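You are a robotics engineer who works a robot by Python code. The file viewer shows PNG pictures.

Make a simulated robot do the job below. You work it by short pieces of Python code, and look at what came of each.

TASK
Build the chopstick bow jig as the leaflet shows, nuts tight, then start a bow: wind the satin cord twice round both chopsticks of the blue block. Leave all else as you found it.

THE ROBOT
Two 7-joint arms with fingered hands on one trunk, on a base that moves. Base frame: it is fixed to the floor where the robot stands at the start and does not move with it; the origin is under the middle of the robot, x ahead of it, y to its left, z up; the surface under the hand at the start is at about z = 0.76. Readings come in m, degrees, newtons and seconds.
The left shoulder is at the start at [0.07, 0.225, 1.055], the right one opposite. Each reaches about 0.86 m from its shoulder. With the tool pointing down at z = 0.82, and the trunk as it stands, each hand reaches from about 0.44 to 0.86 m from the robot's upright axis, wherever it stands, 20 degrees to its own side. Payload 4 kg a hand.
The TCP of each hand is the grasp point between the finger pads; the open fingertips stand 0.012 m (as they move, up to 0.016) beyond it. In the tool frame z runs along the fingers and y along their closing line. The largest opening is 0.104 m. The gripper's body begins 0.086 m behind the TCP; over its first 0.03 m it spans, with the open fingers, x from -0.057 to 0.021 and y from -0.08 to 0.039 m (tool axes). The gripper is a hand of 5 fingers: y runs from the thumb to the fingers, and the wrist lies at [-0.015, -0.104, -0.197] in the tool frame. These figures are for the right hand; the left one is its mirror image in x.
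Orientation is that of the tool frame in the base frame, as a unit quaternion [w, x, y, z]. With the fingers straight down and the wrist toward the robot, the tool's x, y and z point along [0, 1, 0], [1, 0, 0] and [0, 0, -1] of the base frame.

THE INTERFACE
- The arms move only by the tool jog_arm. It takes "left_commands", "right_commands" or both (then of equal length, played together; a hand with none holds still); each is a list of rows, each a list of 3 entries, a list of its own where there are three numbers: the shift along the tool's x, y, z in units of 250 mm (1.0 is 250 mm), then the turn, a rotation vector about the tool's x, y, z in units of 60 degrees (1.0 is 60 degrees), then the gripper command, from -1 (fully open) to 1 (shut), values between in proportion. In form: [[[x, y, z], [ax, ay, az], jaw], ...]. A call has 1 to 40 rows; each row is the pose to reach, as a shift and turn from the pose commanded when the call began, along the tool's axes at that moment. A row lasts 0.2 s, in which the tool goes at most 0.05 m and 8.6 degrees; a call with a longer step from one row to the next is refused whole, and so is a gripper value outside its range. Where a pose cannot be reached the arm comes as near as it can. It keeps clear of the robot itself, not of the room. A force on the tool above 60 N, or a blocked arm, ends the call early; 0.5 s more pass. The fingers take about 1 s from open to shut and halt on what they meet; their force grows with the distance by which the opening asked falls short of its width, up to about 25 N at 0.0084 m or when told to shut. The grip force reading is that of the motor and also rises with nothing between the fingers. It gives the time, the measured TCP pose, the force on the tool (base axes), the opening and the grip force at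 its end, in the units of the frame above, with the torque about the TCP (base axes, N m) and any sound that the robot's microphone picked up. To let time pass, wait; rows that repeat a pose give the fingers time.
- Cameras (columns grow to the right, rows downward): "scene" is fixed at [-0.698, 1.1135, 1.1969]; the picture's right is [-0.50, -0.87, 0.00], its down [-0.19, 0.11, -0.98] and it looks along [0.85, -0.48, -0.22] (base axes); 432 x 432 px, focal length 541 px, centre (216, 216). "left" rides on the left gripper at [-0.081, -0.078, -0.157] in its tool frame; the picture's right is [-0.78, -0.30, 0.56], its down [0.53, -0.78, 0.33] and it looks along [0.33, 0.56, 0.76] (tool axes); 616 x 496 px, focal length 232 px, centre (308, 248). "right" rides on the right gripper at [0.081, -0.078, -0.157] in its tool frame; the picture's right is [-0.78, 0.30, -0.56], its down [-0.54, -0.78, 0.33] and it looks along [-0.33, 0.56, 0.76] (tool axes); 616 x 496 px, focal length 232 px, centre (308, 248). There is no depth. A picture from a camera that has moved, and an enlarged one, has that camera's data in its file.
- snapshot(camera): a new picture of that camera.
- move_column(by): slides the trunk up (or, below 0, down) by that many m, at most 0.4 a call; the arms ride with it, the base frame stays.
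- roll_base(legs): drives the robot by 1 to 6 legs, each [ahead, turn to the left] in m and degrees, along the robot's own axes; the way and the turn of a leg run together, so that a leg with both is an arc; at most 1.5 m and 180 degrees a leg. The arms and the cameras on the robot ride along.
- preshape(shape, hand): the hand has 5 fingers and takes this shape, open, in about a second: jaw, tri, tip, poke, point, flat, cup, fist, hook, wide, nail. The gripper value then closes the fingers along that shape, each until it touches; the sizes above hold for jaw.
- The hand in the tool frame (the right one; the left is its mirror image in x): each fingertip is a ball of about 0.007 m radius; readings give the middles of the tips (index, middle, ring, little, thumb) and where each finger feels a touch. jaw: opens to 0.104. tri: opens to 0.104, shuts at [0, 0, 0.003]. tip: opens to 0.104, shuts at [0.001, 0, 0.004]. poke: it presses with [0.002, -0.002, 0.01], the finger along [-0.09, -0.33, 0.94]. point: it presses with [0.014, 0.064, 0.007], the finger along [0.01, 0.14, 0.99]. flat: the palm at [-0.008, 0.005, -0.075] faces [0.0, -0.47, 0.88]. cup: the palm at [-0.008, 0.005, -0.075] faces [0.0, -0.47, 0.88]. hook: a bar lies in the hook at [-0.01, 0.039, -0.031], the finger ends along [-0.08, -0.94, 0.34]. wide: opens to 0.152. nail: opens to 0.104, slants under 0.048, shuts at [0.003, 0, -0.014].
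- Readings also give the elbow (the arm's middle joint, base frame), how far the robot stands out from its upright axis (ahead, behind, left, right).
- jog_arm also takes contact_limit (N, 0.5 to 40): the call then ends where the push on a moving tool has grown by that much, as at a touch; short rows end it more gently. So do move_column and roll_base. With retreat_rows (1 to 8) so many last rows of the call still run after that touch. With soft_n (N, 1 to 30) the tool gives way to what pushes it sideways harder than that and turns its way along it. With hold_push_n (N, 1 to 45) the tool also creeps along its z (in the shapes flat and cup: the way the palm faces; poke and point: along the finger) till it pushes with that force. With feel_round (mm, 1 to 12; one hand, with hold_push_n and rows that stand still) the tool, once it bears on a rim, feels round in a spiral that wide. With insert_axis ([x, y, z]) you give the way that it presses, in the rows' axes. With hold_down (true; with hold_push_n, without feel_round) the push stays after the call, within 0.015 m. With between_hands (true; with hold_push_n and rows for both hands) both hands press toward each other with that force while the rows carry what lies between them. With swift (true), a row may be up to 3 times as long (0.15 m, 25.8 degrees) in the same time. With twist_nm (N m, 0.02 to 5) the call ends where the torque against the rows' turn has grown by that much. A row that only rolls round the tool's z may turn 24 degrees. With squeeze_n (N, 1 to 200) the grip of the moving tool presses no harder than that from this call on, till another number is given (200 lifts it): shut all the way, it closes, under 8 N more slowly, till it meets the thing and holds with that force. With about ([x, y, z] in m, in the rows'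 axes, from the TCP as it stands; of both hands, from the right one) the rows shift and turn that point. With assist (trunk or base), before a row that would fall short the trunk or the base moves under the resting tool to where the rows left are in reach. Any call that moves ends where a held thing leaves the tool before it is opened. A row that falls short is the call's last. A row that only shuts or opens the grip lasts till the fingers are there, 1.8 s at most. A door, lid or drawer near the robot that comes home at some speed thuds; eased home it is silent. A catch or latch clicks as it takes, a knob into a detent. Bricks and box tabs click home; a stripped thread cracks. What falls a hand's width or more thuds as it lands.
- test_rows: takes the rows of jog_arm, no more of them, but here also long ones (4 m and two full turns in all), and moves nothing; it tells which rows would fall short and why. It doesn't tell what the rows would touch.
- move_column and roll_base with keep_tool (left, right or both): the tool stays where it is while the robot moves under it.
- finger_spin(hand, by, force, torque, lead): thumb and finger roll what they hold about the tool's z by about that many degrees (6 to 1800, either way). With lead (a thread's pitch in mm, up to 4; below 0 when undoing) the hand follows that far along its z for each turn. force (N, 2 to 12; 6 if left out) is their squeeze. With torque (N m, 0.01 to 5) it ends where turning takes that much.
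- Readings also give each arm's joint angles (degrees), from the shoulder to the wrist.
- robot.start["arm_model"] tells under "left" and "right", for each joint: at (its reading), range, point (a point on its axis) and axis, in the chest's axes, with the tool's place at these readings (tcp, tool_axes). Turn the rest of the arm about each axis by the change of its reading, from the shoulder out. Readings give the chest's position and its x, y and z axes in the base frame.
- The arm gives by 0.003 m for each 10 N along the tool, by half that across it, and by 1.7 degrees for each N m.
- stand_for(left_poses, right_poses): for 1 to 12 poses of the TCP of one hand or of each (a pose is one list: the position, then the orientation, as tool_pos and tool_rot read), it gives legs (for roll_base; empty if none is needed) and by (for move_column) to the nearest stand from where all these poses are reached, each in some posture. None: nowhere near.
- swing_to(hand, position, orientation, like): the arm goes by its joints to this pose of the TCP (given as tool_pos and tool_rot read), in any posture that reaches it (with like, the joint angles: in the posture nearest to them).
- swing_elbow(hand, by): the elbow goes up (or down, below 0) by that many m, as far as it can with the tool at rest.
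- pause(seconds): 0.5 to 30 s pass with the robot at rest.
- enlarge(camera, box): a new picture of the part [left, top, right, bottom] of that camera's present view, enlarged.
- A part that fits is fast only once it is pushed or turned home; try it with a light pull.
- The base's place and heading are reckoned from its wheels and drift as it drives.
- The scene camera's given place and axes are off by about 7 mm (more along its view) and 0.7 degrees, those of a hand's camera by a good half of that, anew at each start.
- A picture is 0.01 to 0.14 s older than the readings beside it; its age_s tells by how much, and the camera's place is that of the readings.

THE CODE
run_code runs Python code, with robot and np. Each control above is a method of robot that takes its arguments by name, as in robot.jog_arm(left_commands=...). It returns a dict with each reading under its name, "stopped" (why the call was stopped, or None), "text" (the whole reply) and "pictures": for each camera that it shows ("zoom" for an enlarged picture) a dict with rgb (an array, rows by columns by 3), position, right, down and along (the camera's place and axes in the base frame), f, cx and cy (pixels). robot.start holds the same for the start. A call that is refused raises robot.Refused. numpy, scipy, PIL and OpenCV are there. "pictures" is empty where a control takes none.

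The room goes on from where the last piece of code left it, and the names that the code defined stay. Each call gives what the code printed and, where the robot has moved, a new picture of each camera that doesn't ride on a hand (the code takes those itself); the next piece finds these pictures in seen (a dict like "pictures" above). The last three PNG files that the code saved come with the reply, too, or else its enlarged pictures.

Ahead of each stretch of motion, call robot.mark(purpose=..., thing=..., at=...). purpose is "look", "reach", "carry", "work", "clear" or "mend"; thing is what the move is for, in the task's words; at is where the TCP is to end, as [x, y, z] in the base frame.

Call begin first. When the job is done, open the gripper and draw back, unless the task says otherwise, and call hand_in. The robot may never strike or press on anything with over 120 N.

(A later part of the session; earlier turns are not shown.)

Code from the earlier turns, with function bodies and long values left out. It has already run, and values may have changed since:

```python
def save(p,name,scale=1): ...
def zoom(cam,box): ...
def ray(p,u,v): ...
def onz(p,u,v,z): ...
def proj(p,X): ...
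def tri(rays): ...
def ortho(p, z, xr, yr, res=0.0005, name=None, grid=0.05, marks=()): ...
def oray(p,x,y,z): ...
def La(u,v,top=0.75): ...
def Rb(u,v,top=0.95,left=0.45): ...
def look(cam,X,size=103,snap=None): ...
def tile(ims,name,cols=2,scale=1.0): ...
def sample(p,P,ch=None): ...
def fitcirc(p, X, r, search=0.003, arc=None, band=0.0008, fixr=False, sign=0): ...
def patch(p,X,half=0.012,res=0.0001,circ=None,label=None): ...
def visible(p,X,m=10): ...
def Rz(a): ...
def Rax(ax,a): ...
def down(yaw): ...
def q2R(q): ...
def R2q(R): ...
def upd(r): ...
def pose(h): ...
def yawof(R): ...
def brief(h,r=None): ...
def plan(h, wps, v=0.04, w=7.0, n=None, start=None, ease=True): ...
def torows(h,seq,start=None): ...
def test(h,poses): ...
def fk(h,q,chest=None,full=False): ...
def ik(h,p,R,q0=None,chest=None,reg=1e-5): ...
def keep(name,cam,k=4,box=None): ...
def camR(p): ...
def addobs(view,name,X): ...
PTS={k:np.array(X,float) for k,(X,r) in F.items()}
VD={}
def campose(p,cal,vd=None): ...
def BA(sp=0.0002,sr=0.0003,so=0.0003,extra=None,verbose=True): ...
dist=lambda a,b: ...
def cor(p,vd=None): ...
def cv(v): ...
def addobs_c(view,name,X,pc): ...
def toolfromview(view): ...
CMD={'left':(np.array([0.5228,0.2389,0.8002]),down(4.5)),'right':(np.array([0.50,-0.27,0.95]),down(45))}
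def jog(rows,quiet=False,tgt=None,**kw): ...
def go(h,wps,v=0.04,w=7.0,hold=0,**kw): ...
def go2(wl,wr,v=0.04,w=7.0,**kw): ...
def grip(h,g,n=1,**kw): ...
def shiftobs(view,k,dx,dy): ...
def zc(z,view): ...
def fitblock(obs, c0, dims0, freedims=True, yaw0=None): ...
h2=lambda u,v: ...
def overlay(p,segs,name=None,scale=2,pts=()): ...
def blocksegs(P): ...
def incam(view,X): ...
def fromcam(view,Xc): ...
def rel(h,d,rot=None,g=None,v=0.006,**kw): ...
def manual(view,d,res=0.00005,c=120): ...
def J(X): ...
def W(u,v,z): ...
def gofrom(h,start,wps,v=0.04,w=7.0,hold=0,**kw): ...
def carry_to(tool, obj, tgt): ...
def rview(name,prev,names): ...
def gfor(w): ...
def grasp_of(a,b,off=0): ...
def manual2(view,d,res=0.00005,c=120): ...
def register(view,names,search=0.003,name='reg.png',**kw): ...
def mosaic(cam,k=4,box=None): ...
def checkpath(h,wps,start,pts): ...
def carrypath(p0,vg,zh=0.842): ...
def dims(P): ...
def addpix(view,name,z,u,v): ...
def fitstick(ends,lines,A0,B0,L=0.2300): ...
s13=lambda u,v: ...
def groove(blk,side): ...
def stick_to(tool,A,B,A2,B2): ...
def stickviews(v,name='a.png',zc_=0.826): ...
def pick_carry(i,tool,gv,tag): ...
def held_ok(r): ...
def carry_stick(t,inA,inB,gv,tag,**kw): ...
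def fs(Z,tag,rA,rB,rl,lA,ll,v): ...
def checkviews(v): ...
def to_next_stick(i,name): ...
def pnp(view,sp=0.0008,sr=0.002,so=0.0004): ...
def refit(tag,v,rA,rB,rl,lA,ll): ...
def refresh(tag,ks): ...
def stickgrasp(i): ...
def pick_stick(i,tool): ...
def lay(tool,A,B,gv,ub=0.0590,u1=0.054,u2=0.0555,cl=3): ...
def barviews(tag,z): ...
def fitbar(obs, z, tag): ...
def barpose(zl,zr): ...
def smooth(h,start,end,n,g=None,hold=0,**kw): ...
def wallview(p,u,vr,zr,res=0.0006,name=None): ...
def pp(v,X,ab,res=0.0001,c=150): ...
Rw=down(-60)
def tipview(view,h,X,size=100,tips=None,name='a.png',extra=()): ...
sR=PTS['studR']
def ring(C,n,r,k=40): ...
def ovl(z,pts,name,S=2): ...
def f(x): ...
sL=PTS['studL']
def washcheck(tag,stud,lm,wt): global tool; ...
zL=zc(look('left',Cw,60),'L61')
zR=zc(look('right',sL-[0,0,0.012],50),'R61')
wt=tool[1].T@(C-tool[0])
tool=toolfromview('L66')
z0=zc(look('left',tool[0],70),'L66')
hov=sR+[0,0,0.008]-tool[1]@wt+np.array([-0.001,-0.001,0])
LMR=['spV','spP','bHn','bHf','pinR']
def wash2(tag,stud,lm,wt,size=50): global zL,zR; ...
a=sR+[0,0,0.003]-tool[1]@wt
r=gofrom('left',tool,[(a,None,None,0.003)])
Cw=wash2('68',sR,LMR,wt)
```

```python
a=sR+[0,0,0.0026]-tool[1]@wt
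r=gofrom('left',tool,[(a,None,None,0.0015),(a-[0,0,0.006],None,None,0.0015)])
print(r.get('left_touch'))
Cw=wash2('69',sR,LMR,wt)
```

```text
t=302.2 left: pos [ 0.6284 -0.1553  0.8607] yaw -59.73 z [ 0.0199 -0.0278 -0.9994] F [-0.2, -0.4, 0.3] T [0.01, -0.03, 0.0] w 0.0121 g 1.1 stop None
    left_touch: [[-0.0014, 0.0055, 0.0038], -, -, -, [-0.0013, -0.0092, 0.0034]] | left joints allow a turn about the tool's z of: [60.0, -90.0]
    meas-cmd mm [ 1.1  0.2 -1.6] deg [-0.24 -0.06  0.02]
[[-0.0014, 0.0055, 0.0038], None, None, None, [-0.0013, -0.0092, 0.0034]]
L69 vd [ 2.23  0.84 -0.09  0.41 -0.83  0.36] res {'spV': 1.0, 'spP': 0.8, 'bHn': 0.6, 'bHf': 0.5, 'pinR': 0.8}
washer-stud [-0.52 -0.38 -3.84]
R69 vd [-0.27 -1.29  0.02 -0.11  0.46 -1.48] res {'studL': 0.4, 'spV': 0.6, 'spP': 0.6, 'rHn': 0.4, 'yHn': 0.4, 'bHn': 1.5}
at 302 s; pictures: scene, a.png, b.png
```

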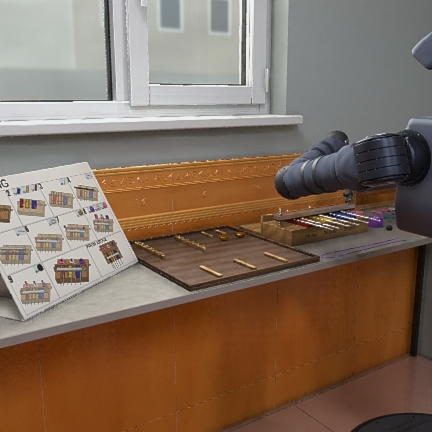

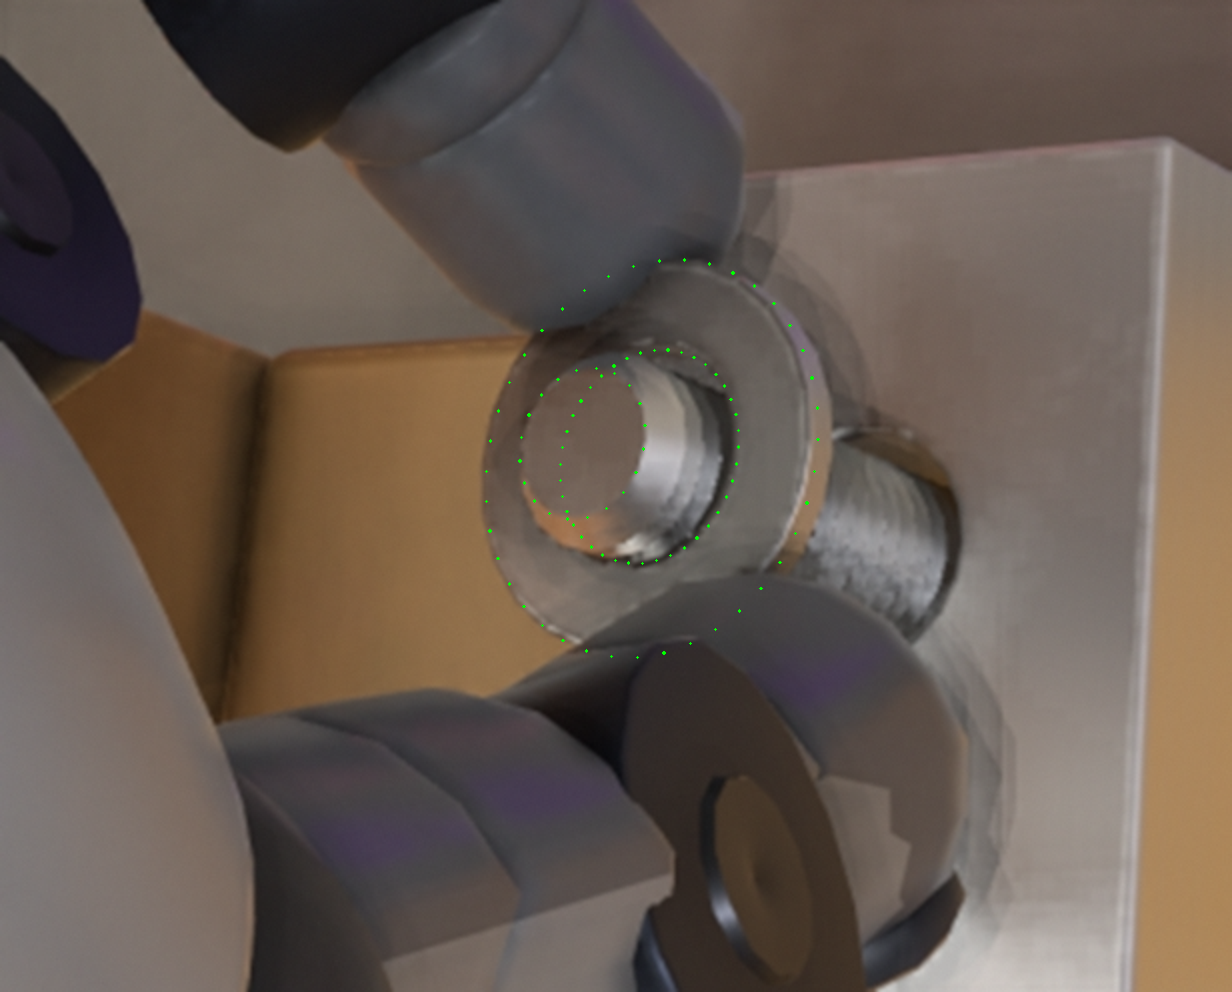

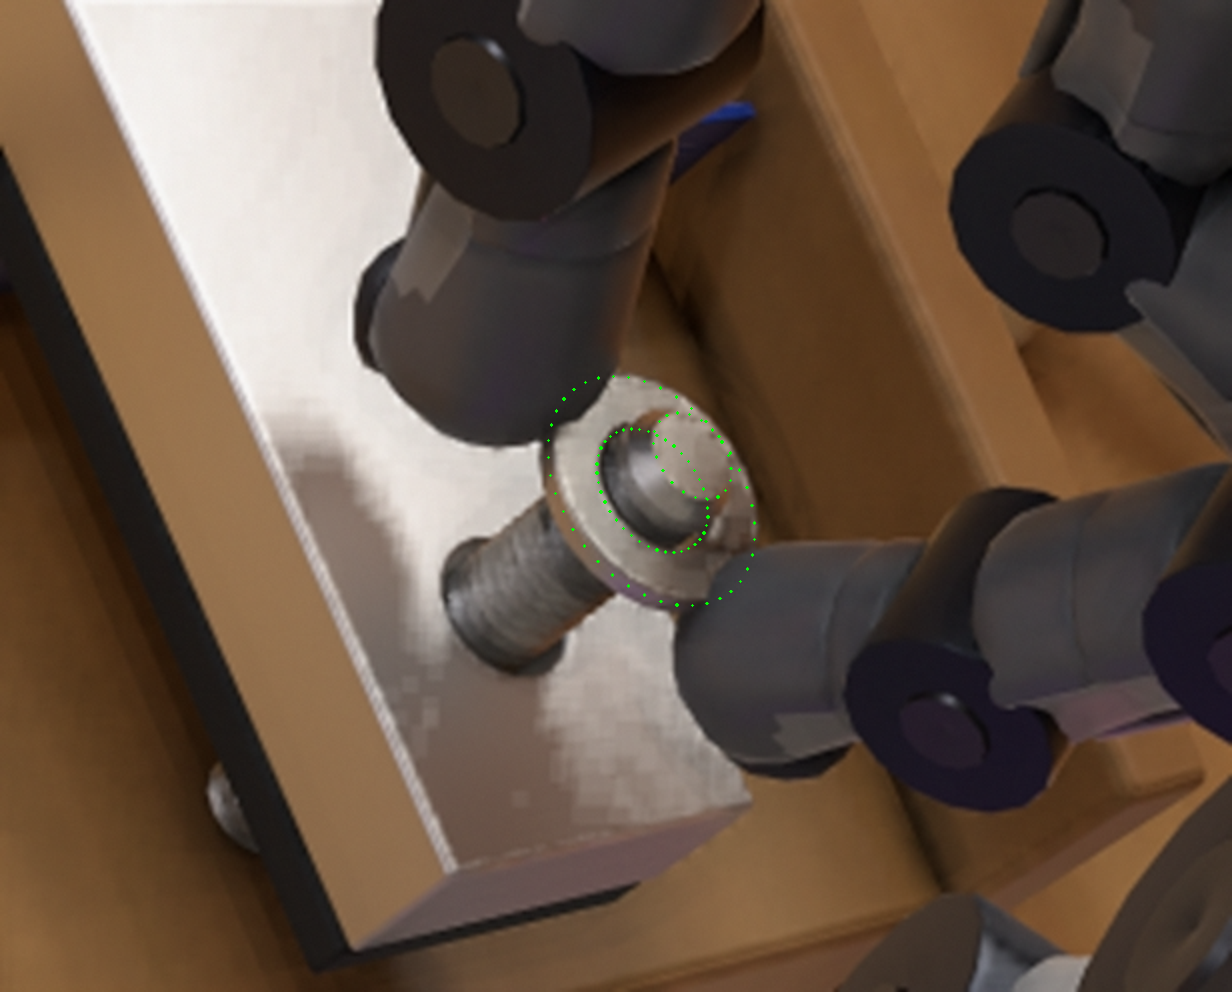

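```python
r=gofrom('left',tool,[(tool[0]+[0.0004,0.0003,-0.0055],None,None,0.003)],contact_limit=2.5)
p0,R0=CMD['left']
robot.mark(purpose='clear',thing='washer',at=[float(a) for a in p0+[0,0,0.03]])
r=grip('left',gfor(0.026),n=1)
zR=zc(look('right',sR-[0,0,0.012],50),'R69'); ovl(zR,[],'b.png')
nR=PTS['nutR'].copy()
tgN=np.array([nR[0],nR[1],0.7845])
robot.mark(purpose='reach',thing='thumb nut',at=[float(a) for a in tgN])
r=go('left',[(p0+[0,0,0.028],None,None,0.012),(np.array([0.64,-0.08,0.897]),Rw,None,0.035),(np.array([0.668,0.18,0.885]),Rw,gfor(0.04),0.04),(tgN+[0,-0.004,0.06],Rw,gfor(0.042),0.03),(tgN+[0,0,0.021],Rw,gfor(0.042),0.016)])
keep('L70','left'); register('L70',['nutL','nutR','pinL','rHf','rHn','yHn'],name='c.png',sp=0.0015)
tool=toolfromview('L70'); print(tool[0],pose('left')[0],yawof(tool[1]),tool[1][:,2],'err',tool[1].T@(tgN-tool[0]))
z=tipview('L70','left',tool[0]-[0,0,0.012],120,extra=np.vstack([ring(nR,[0,0,1],0.015),ring(nR-[0,0,0.01],[0,0,1],0.015)]))
```

```text
t=302.9 left: pos [ 0.6282 -0.1549  0.8542] yaw -59.73 z [ 0.018  -0.0283 -0.9994] F [0.9, 0.2, -0.3] T [0.01, 0.0, -0.01] w 0.0121 g 0.6 stop None
    left_touch: [[-0.001, 0.0068, 0.004], -, -, -, [-0.0009, -0.0091, 0.0028]] | left joints allow a turn about the tool's z of: [60.0, -90.0]
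    meas-cmd mm [ 0.5  0.3 -2.6] deg [-0.27  0.06  0.02]
t=304.1 left: pos [ 0.6285 -0.1548  0.8546] yaw -59.73 z [ 0.0194 -0.0258 -0.9995] F [-0.6, -0.2, 0.0] T [0.01, 0.01, 0.0] w 0.026 g 0.0 stop None
    left_mean force: [-0.17, -0.17, 0.06] | right_mean force: [0.18, 0.04, -0.09] | left joints allow a turn about the tool's z of: [60.0, -90.0]
    meas-cmd mm [ 0.8  0.4 -2.2] deg [-0.13 -0.03  0.02]
t=307.9 left: pos [0.6753 0.2436 0.8049] yaw -60.09 z [ 0.0019  0.0005 -1.    ] F [0.0, -0.6, 0.0] T [-0.01, -0.01, -0.01] w 0.0436 g 0.0 stop None
    left joints allow a turn about the tool's z of: [80.0, -220.0]
    meas-cmd mm [ 0.1 -0.5 -0.6] deg [ 0.03 -0.11 -0.09]
L70 vd [ 1.23  0.17  0.6  -1.13 -1.39  1.12] res {'nutL': 0.7, 'nutR': 2.1, 'rHf': 61.2, 'rHn': 7.4}
L70 vd [ 1.89  0.29  0.55 -2.31  1.23  2.52] res {'nutL': 0.5, 'nutR': 0.9, 'rHn': 0.5}
[0.6777 0.2446 0.8054] [0.6753 0.2436 0.8049] -60.04439969844035 [ 0.0007  0.0001 -1.    ] err [-0.0024 -0.0009  0.0209]
at 308 s; pictures: scene, b.png, c.png, a.png
```

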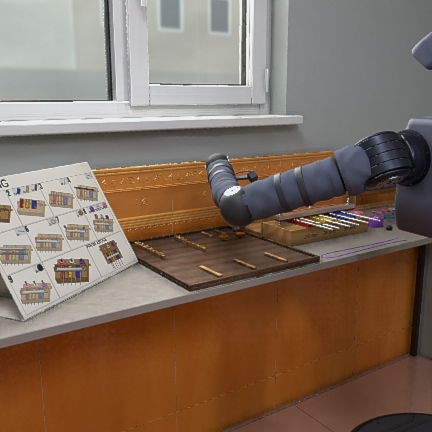

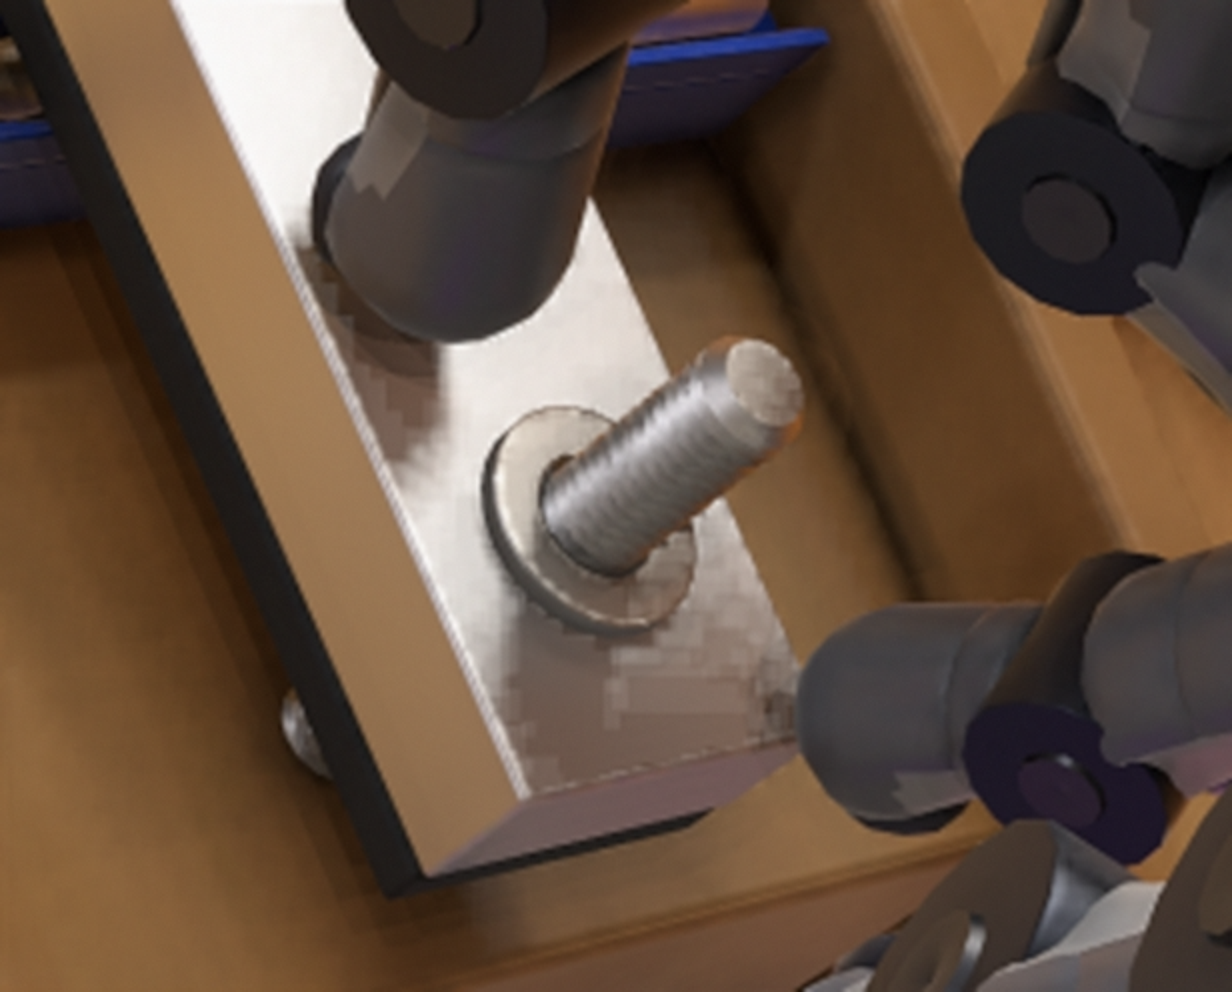

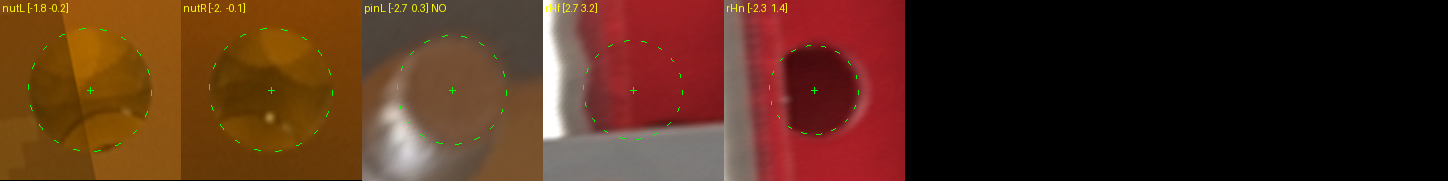

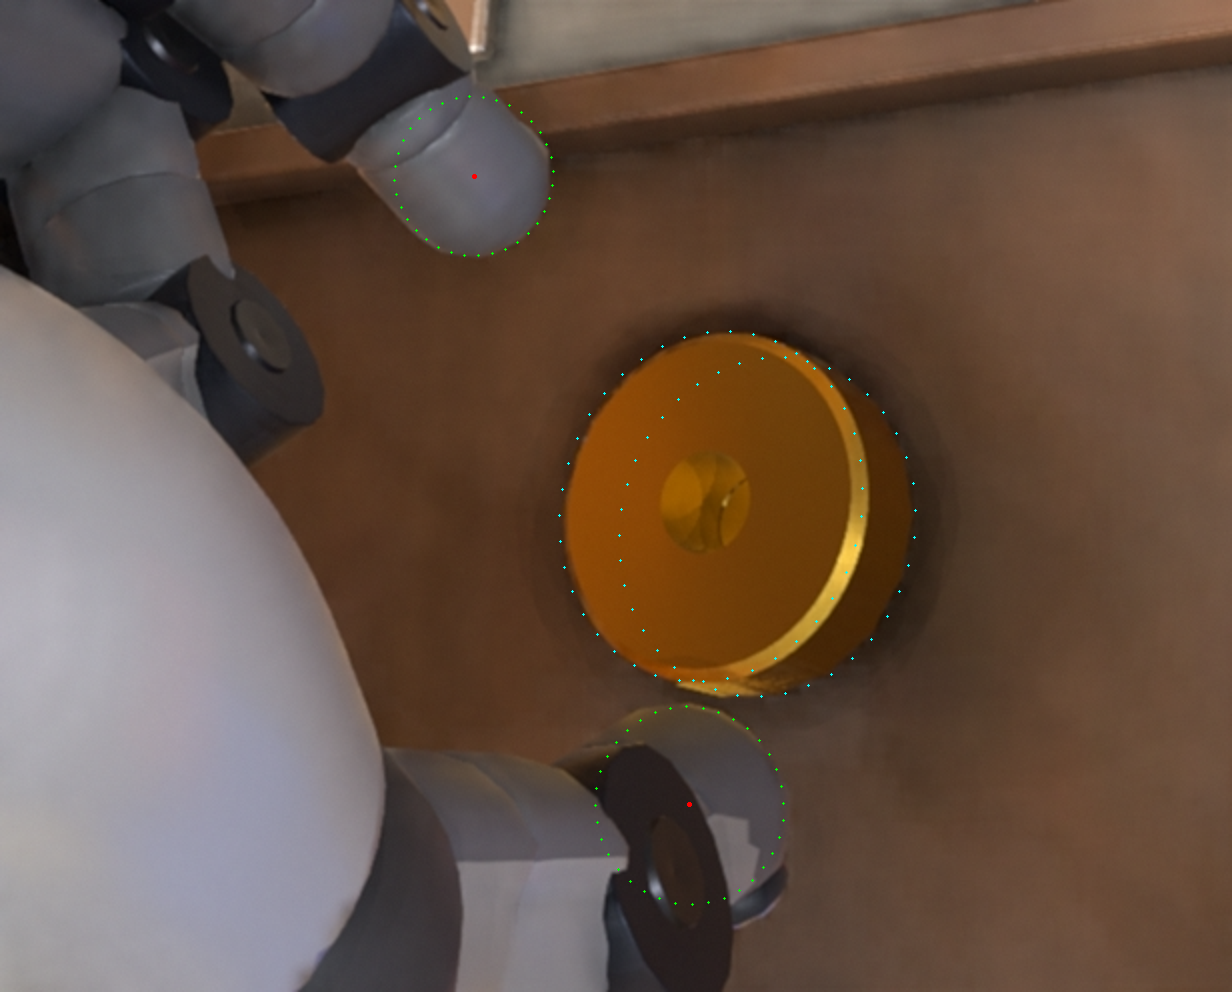

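```python
tgN=np.array([nR[0],nR[1],0.7847])
r=gofrom('left',tool,[(tgN+[0,0,0.008],Rw,gfor(0.040),0.006),(tgN,Rw,gfor(0.038),0.003)],contact_limit=2.5)
keep('L71','left'); register('L71',['nutL','nutR'],name='c.png',sp=0.0015)
tool=toolfromview('L71'); e=tool[1].T@(nR-tool[0]); print(tool[0],pose('left')[0],yawof(tool[1]),tool[1][:,2],'nut top in tool',e, r['left_fingertips'])
if abs(e[0])<0.0012 and abs(e[1])<0.002 and abs(e[2]+0.001)<0.002:
    r=grip('left',1.0,n=1,squeeze_n=5)
    print(r.get('left_touch'),r['left_fingertips'])
z=tipview('L71','left',tool[0],100,extra=np.vstack([ring(nR,[0,0,1],0.0043),ring(nR-[0,0,0.01],[0,0,1],0.015)]))
```

```text
t=309.5 left: pos [0.6733 0.2449 0.7835] yaw -60.09 z [ 0.0019  0.0005 -1.    ] F [0.4, 0.0, -0.8] T [0.01, 0.03, 0.02] w 0.0417 g 0.0 stop None
    left joints allow a turn about the tool's z of: [90.0, -210.0]
    meas-cmd mm [ 0.6  1.2 -1.3] deg [ 0.04 -0.15 -0.14]
L71 vd [ 0.8   0.77  0.74  0.61 -0.32 -0.43] res {'nutL': 0.2, 'nutR': 0.2}
[0.6753 0.2447 0.7851] [0.6733 0.2449 0.7835] -60.10687526678779 [ 0.0023  0.0025 -1.    ] nut top in tool [-0.0003  0.0005 -0.0007] [[0.0008, 0.0272, 0.004], [0.0089, -0.0043, -0.0474], [0.0247, -0.0063, -0.0569], [0.0362, -0.0078, -0.0626], [0.0, -0.0281, 0.0033]]
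t=311.0 left: pos [0.6732 0.2448 0.7837] yaw -60.09 z [ 0.0019  0.0005 -1.    ] F [0.0, 0.8, -0.1] T [0.0, -0.01, -0.02] w 0.0242 g 4.7 stop None
    left_mean force: [0.27, -0.15, -0.04] | left_touch: [[0.0, 0.0151, 0.0037], -, -, -, [-0.0008, -0.015, 0.0024]] | right_mean force: [-0.01, -0.23, -0.02] | left joints allow a turn about the tool's z of: [90.0, -210.0]
    meas-cmd mm [ 0.5  1.1 -1.1] deg [ 0.04 -0.15 -0.14]
[[0.0, 0.0151, 0.0037], None, None, None, [-0.0008, -0.015, 0.0024]] [[0.0008, 0.0198, 0.004], [0.008, -0.0043, -0.0524], [0.0255, -0.0068, -0.0597], [0.0363, -0.0075, -0.066], [0.0002, -0.0212, 0.0027]]
at 311 s; pictures: scene, c.png, a.png
```

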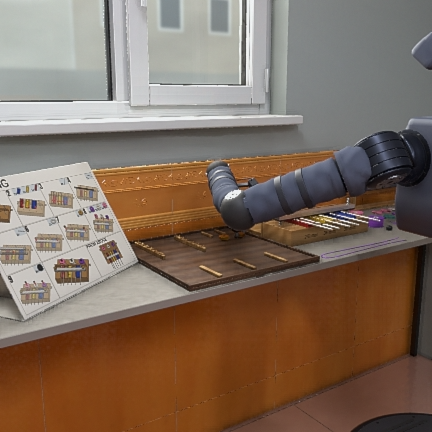

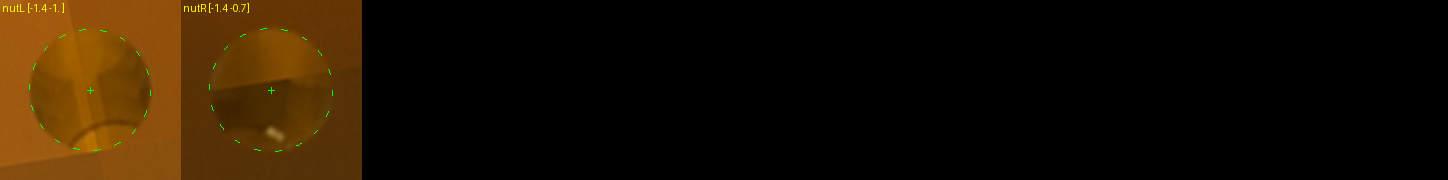

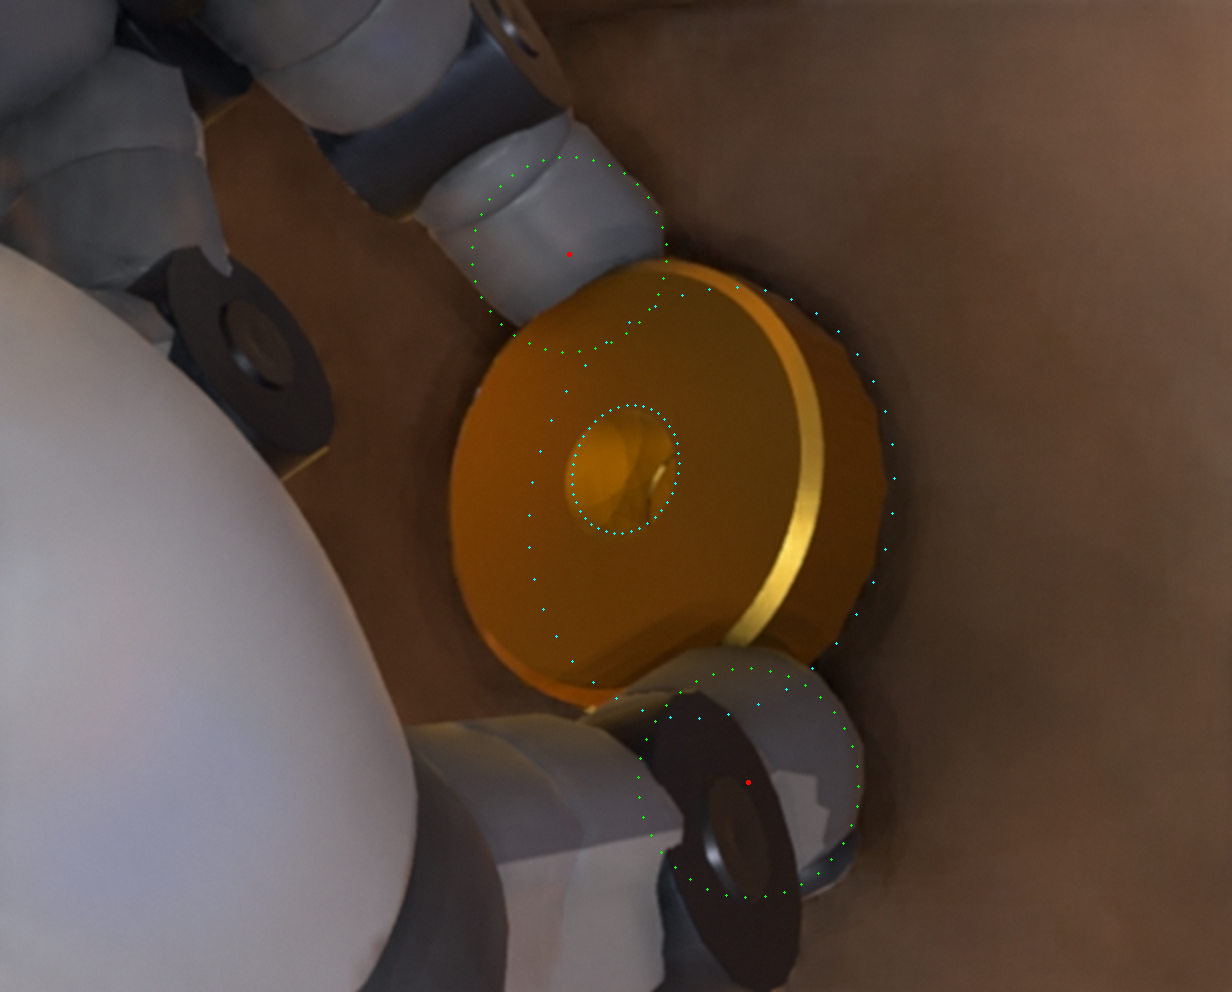

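```python
z0=zc(look('left',tool[0],70),'L71')
C,rr,e=fitcirc(z0,nR,0.0043,search=0.0015,band=0.0003); print(C-nR,rr,e)
nt=tool[1].T@(C-tool[0]); print('nut top in tool',nt)
robot.mark(purpose='carry',thing='thumb nut',at=[float(sL[0]),float(sL[1]),0.878])
hov=sL+[0,0,0.0147+0.007]-tool[1]@nt
r=gofrom('left',tool,[(tool[0]+[0,0,0.016],None,None,0.008),(tool[0]+[-0.008,-0.012,0.08],None,None,0.025),(sL+[0.02,0.03,0.037],None,None,0.03),(hov,None,None,0.014)])
print(r.get('left_touch'))
def nut2(tag,stud,lm,nt,size=60,rl=('studL','studR','spV','spP','rHn','yHn','bHn')):
    global tool,zL,zR
    keep('L'+tag,'left'); register('L'+tag,lm,name=None,sp=0.0015)
    tool=toolfromview('L'+tag); Cn=tool[0]+tool[1]@nt; print('nut top-stud',np.round((Cn-stud)*1000,2),'tool z',tool[1][:,2])
    zL=zc(look('left',Cn-[0,0,0.01],90),'L'+tag)
    pts=np.vstack([ring(Cn,[0,0,1],0.0043),ring(Cn,[0,0,1],0.014),ring(Cn-[0,0,0.01],[0,0,1],0.015),ring(stud,[0,0,1],0.003,20),ring(stud-[0,0,0.0187],[0,0,1],0.008,30)])
    ovl(zL,pts,'a.png')
    keep('R'+tag,'right'); VD['R'+tag]=np.zeros(6); register('R'+tag,[k for k in rl if np.linalg.norm(PTS[k]-stud)>0.01],name=None,sp=0.002,sr=0.002)
    zR=zc(look('right',Cn-[0,0,0.012],size),'R'+tag); ovl(zR,pts,'b.png')
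    return Cn
LML=['rHn','yHn','bHn','bHf']
Cn=nut2('72',sL,LML,nt)
```

```text
[0.0003 0.0004 0.    ] 0.00440756737899588 2.4246188122962664e-05
nut top in tool [ 0.0002  0.0003 -0.0007]
t=313.9 left: pos [0.6064 0.1417 0.886 ] yaw -60.09 z [-0.0014 -0.0024 -1.    ] F [0.0, 0.8, -0.8] T [-0.01, 0.0, 0.01] w 0.0238 g 5.1 stop None
    left_touch: [[-0.0001, 0.0144, 0.0039], -, -, -, [-0.0009, -0.0148, 0.0027]] | left joints allow a turn about the tool's z of: [160.0, -190.0]
    meas-cmd mm [1.  0.7 0.1] deg [-0.13  0.04 -0.14]
[[-0.0001, 0.0144, 0.0039], None, None, None, [-0.0009, -0.0148, 0.0027]]
L72 vd [ 0.95 -0.37  0.58  0.05 -0.46 -0.43] res {'rHn': 0.2, 'yHn': 0.2, 'bHn': 0.1}
nut top-stud [ 0.79 -0.19 23.87] tool z [-0.0015 -0.0019 -1.    ]
R72 vd [-0.27 -1.11  0.02 -0.    0.42 -1.65] res {'studR': 0.5, 'spV': 0.6, 'spP': 0.5, 'rHn': 0.9, 'yHn': 0.1, 'bHn': 1.1}
at 314 s; pictures: scene, a.png, b.png
```

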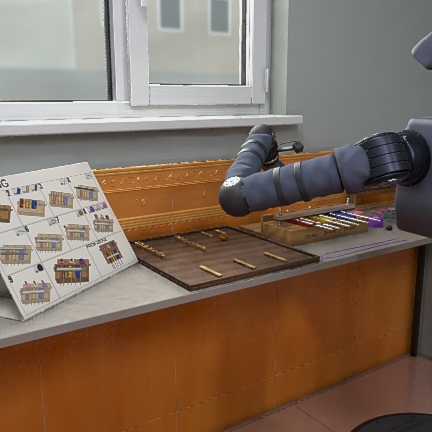

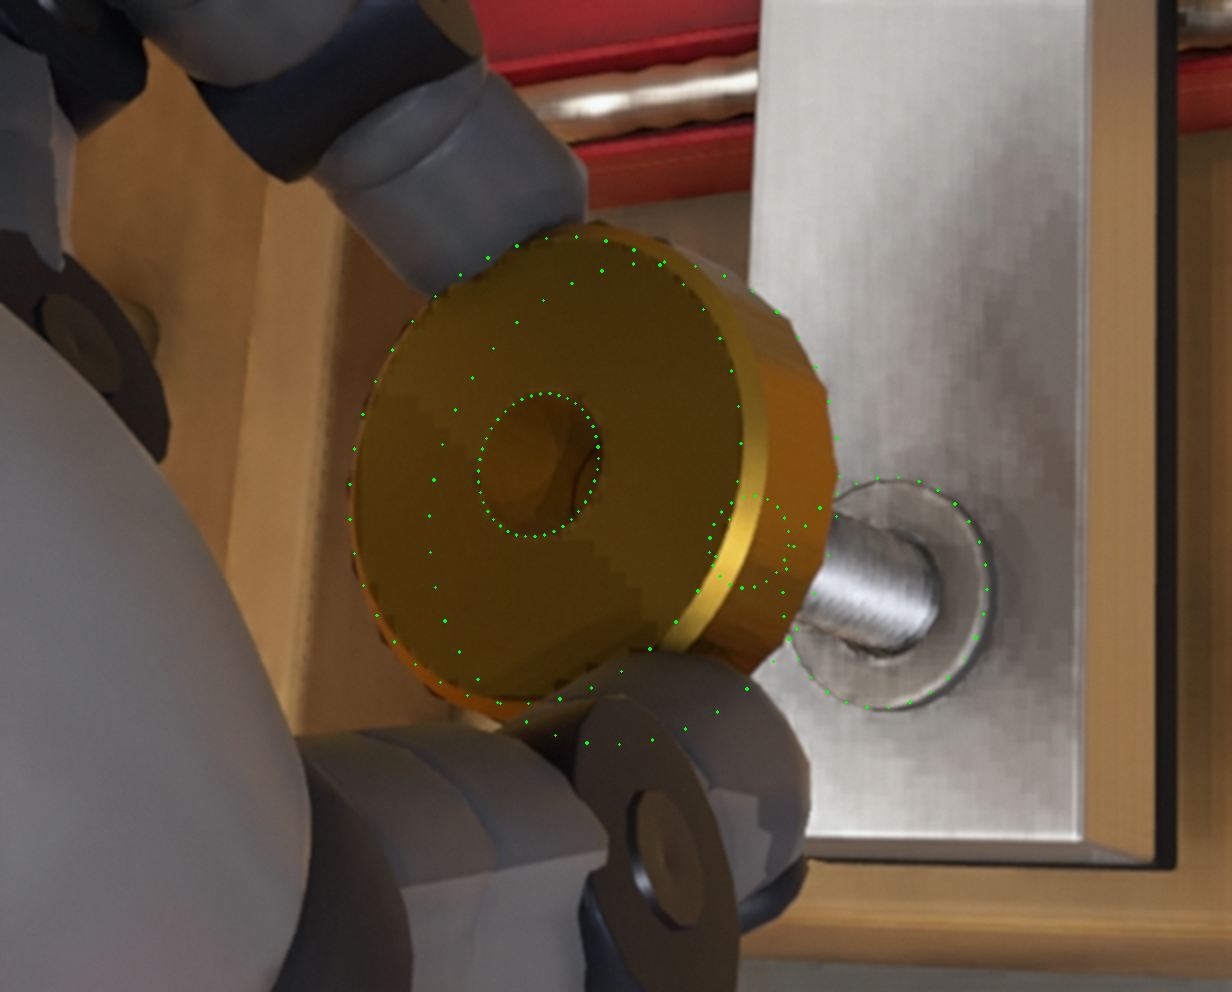

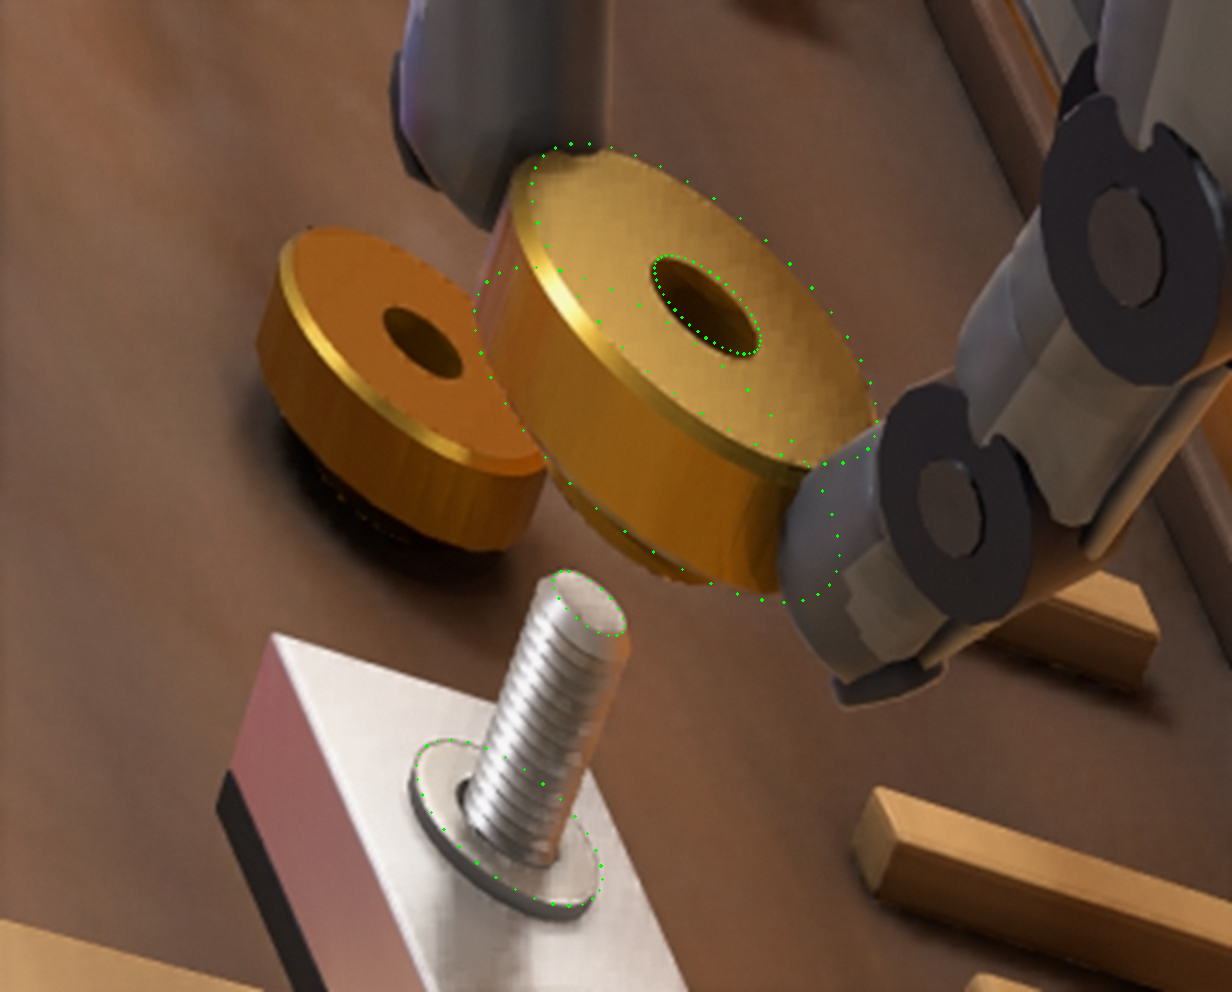

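```python
a=sL+[0.0002,0,0.0147+0.002]-tool[1]@nt
r=gofrom('left',tool,[(a,None,None,0.003),(a-[0,0,0.008],None,None,0.0012)],contact_limit=2)
print(r.get('left_touch'))
Cn=nut2('73',sL,LML,nt)
```

```text
t=316.4 left: pos [0.606  0.1412 0.8696] yaw -60.09 z [-0.0014 -0.0024 -1.    ] F [0.4, 0.2, -0.9] T [0.01, 0.04, 0.01] w 0.0238 g 4.7 stop None
    left_touch: [[0.0005, 0.0155, 0.0044], -, -, -, [-0.0011, -0.0157, 0.0028]] | left joints allow a turn about the tool's z of: [160.0, -190.0]
    meas-cmd mm [ 1.2 -0.  -1.2] deg [-0.13  0.04 -0.14]
[[0.0005, 0.0155, 0.0044], None, None, None, [-0.0011, -0.0157, 0.0028]]
L73 vd [ 2.9  -0.72  0.67  0.69 -0.72 -1.15] res {'rHn': 0.6, 'yHn': 0.5, 'bHn': 0.1, 'bHf': 0.1}
nut top-stud [ 0.12 -0.41  6.33] tool z [-0.0016 -0.0017 -1.    ]
R73 vd [-0.22 -1.15  0.04 -0.06  0.42 -1.67] res {'studR': 0.3, 'spV': 0.3, 'spP': 0.8, 'rHn': 0.8, 'yHn': 0.1, 'bHn': 1.1}
at 316 s; pictures: scene, a.png, b.png
```

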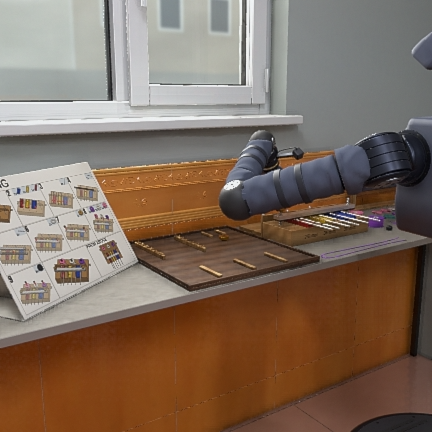

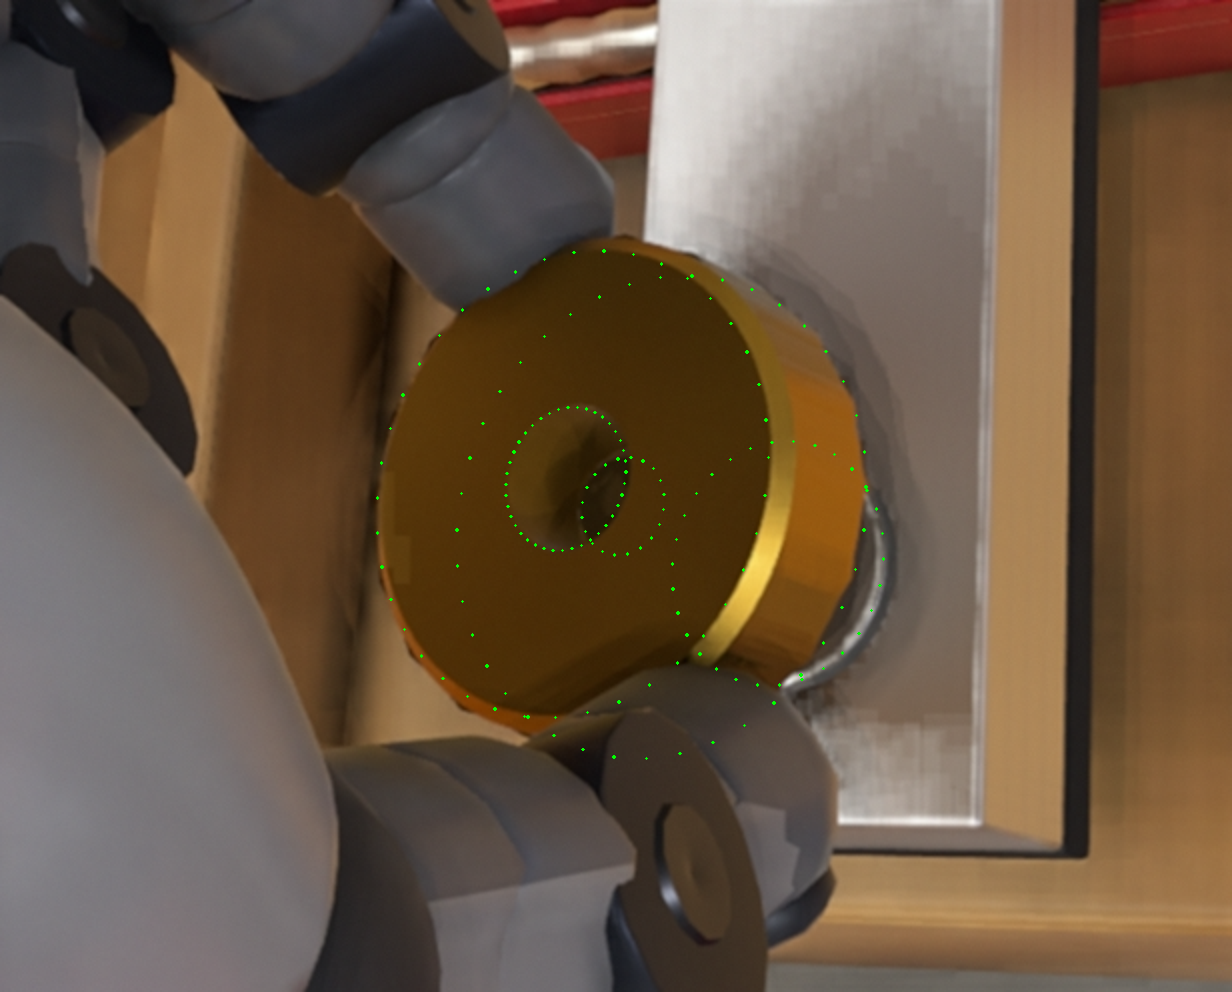

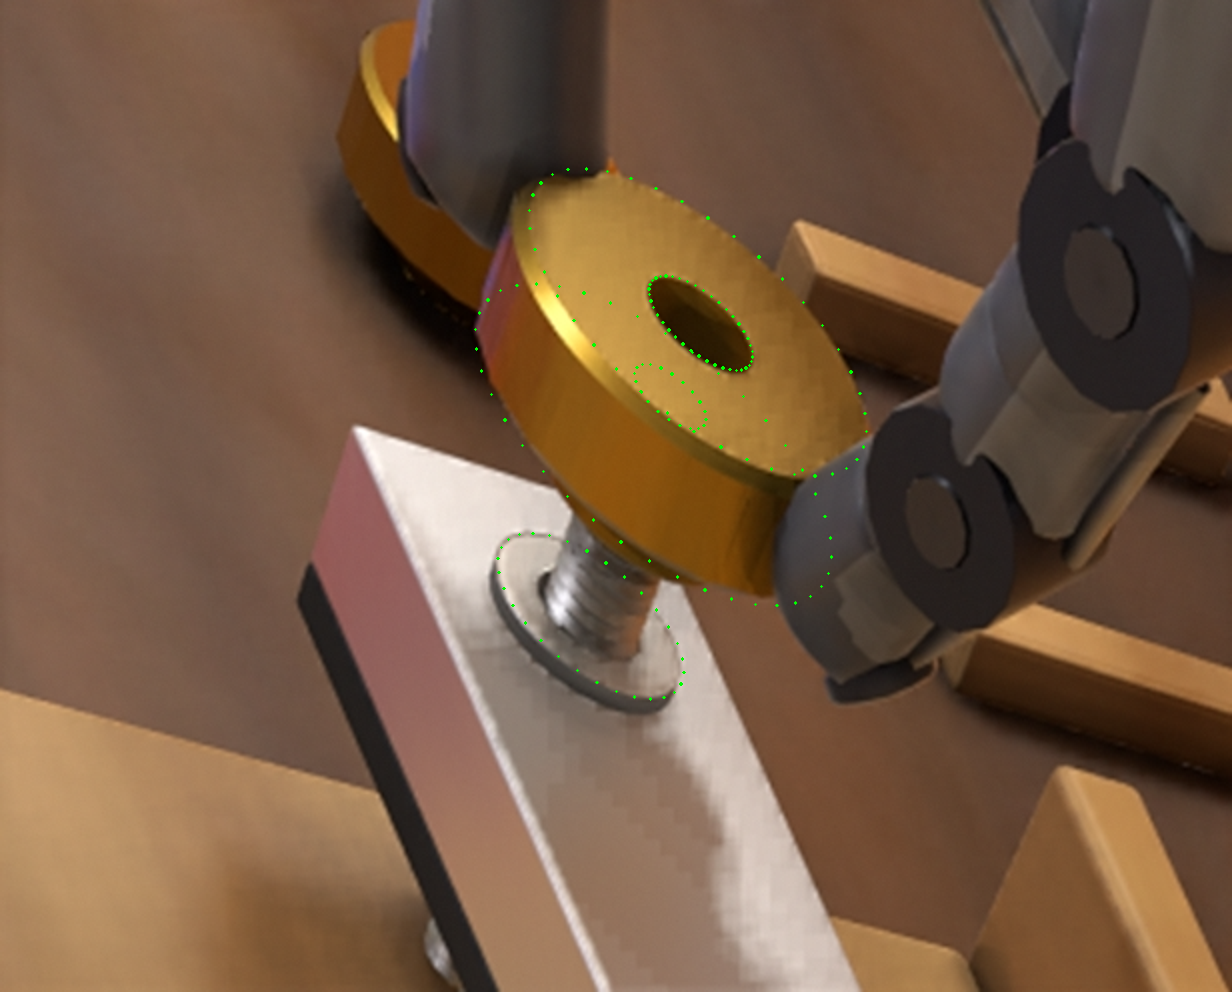

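```python
r=gofrom('left',tool,[(tool[0]+[0,0.0003,-0.012],None,None,0.0012)],contact_limit=2)
print(r.get('left_touch'))
Cn=nut2('74',sL,LML,nt)
```

```text
t=318.5 left: pos [0.6059 0.1414 0.8638] yaw -60.09 z [-0.0009 -0.0044 -1.    ] F [0.4, 0.2, -0.1] T [0.01, 0.0, -0.02] w 0.0251 g 5.1 stop stopped in row 8 (left hand): the force on the tool changed by as much as was asked; the commanded pose now lies on the row's line, as far along as the tool got
    left_touch: [[-0.0002, 0.0147, 0.0038], -, -, -, [-0.0017, -0.0143, 0.0029]] | left joints allow a turn about the tool's z of: [160.0, -190.0] | stopped in row 8 (left hand): the force on the tool changed by as much as was asked; the commanded pose now lies on the row's line, as far along as the tool got
    meas-cmd mm [0. 0. 0.] deg [0. 0. 0.]
[[-0.0002, 0.0147, 0.0038], None, None, None, [-0.0017, -0.0143, 0.0029]]
L74 vd [ 1.92  0.15  0.17  0.77 -0.63 -0.2 ] res {'rHn': 0.3, 'yHn': 0.4, 'bHn': 0.2}
nut top-stud [ 0.26 -0.36  0.47] tool z [-0.0026 -0.0033 -1.    ]
R74 vd [-0.33 -1.17  0.04 -0.07  0.36 -1.81] res {'studR': 0.4, 'spV': 0.5, 'spP': 0.5, 'rHn': 0.8, 'yHn': 0.1, 'bHn': 1.0}
at 319 s; pictures: scene, a.png, b.png
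```

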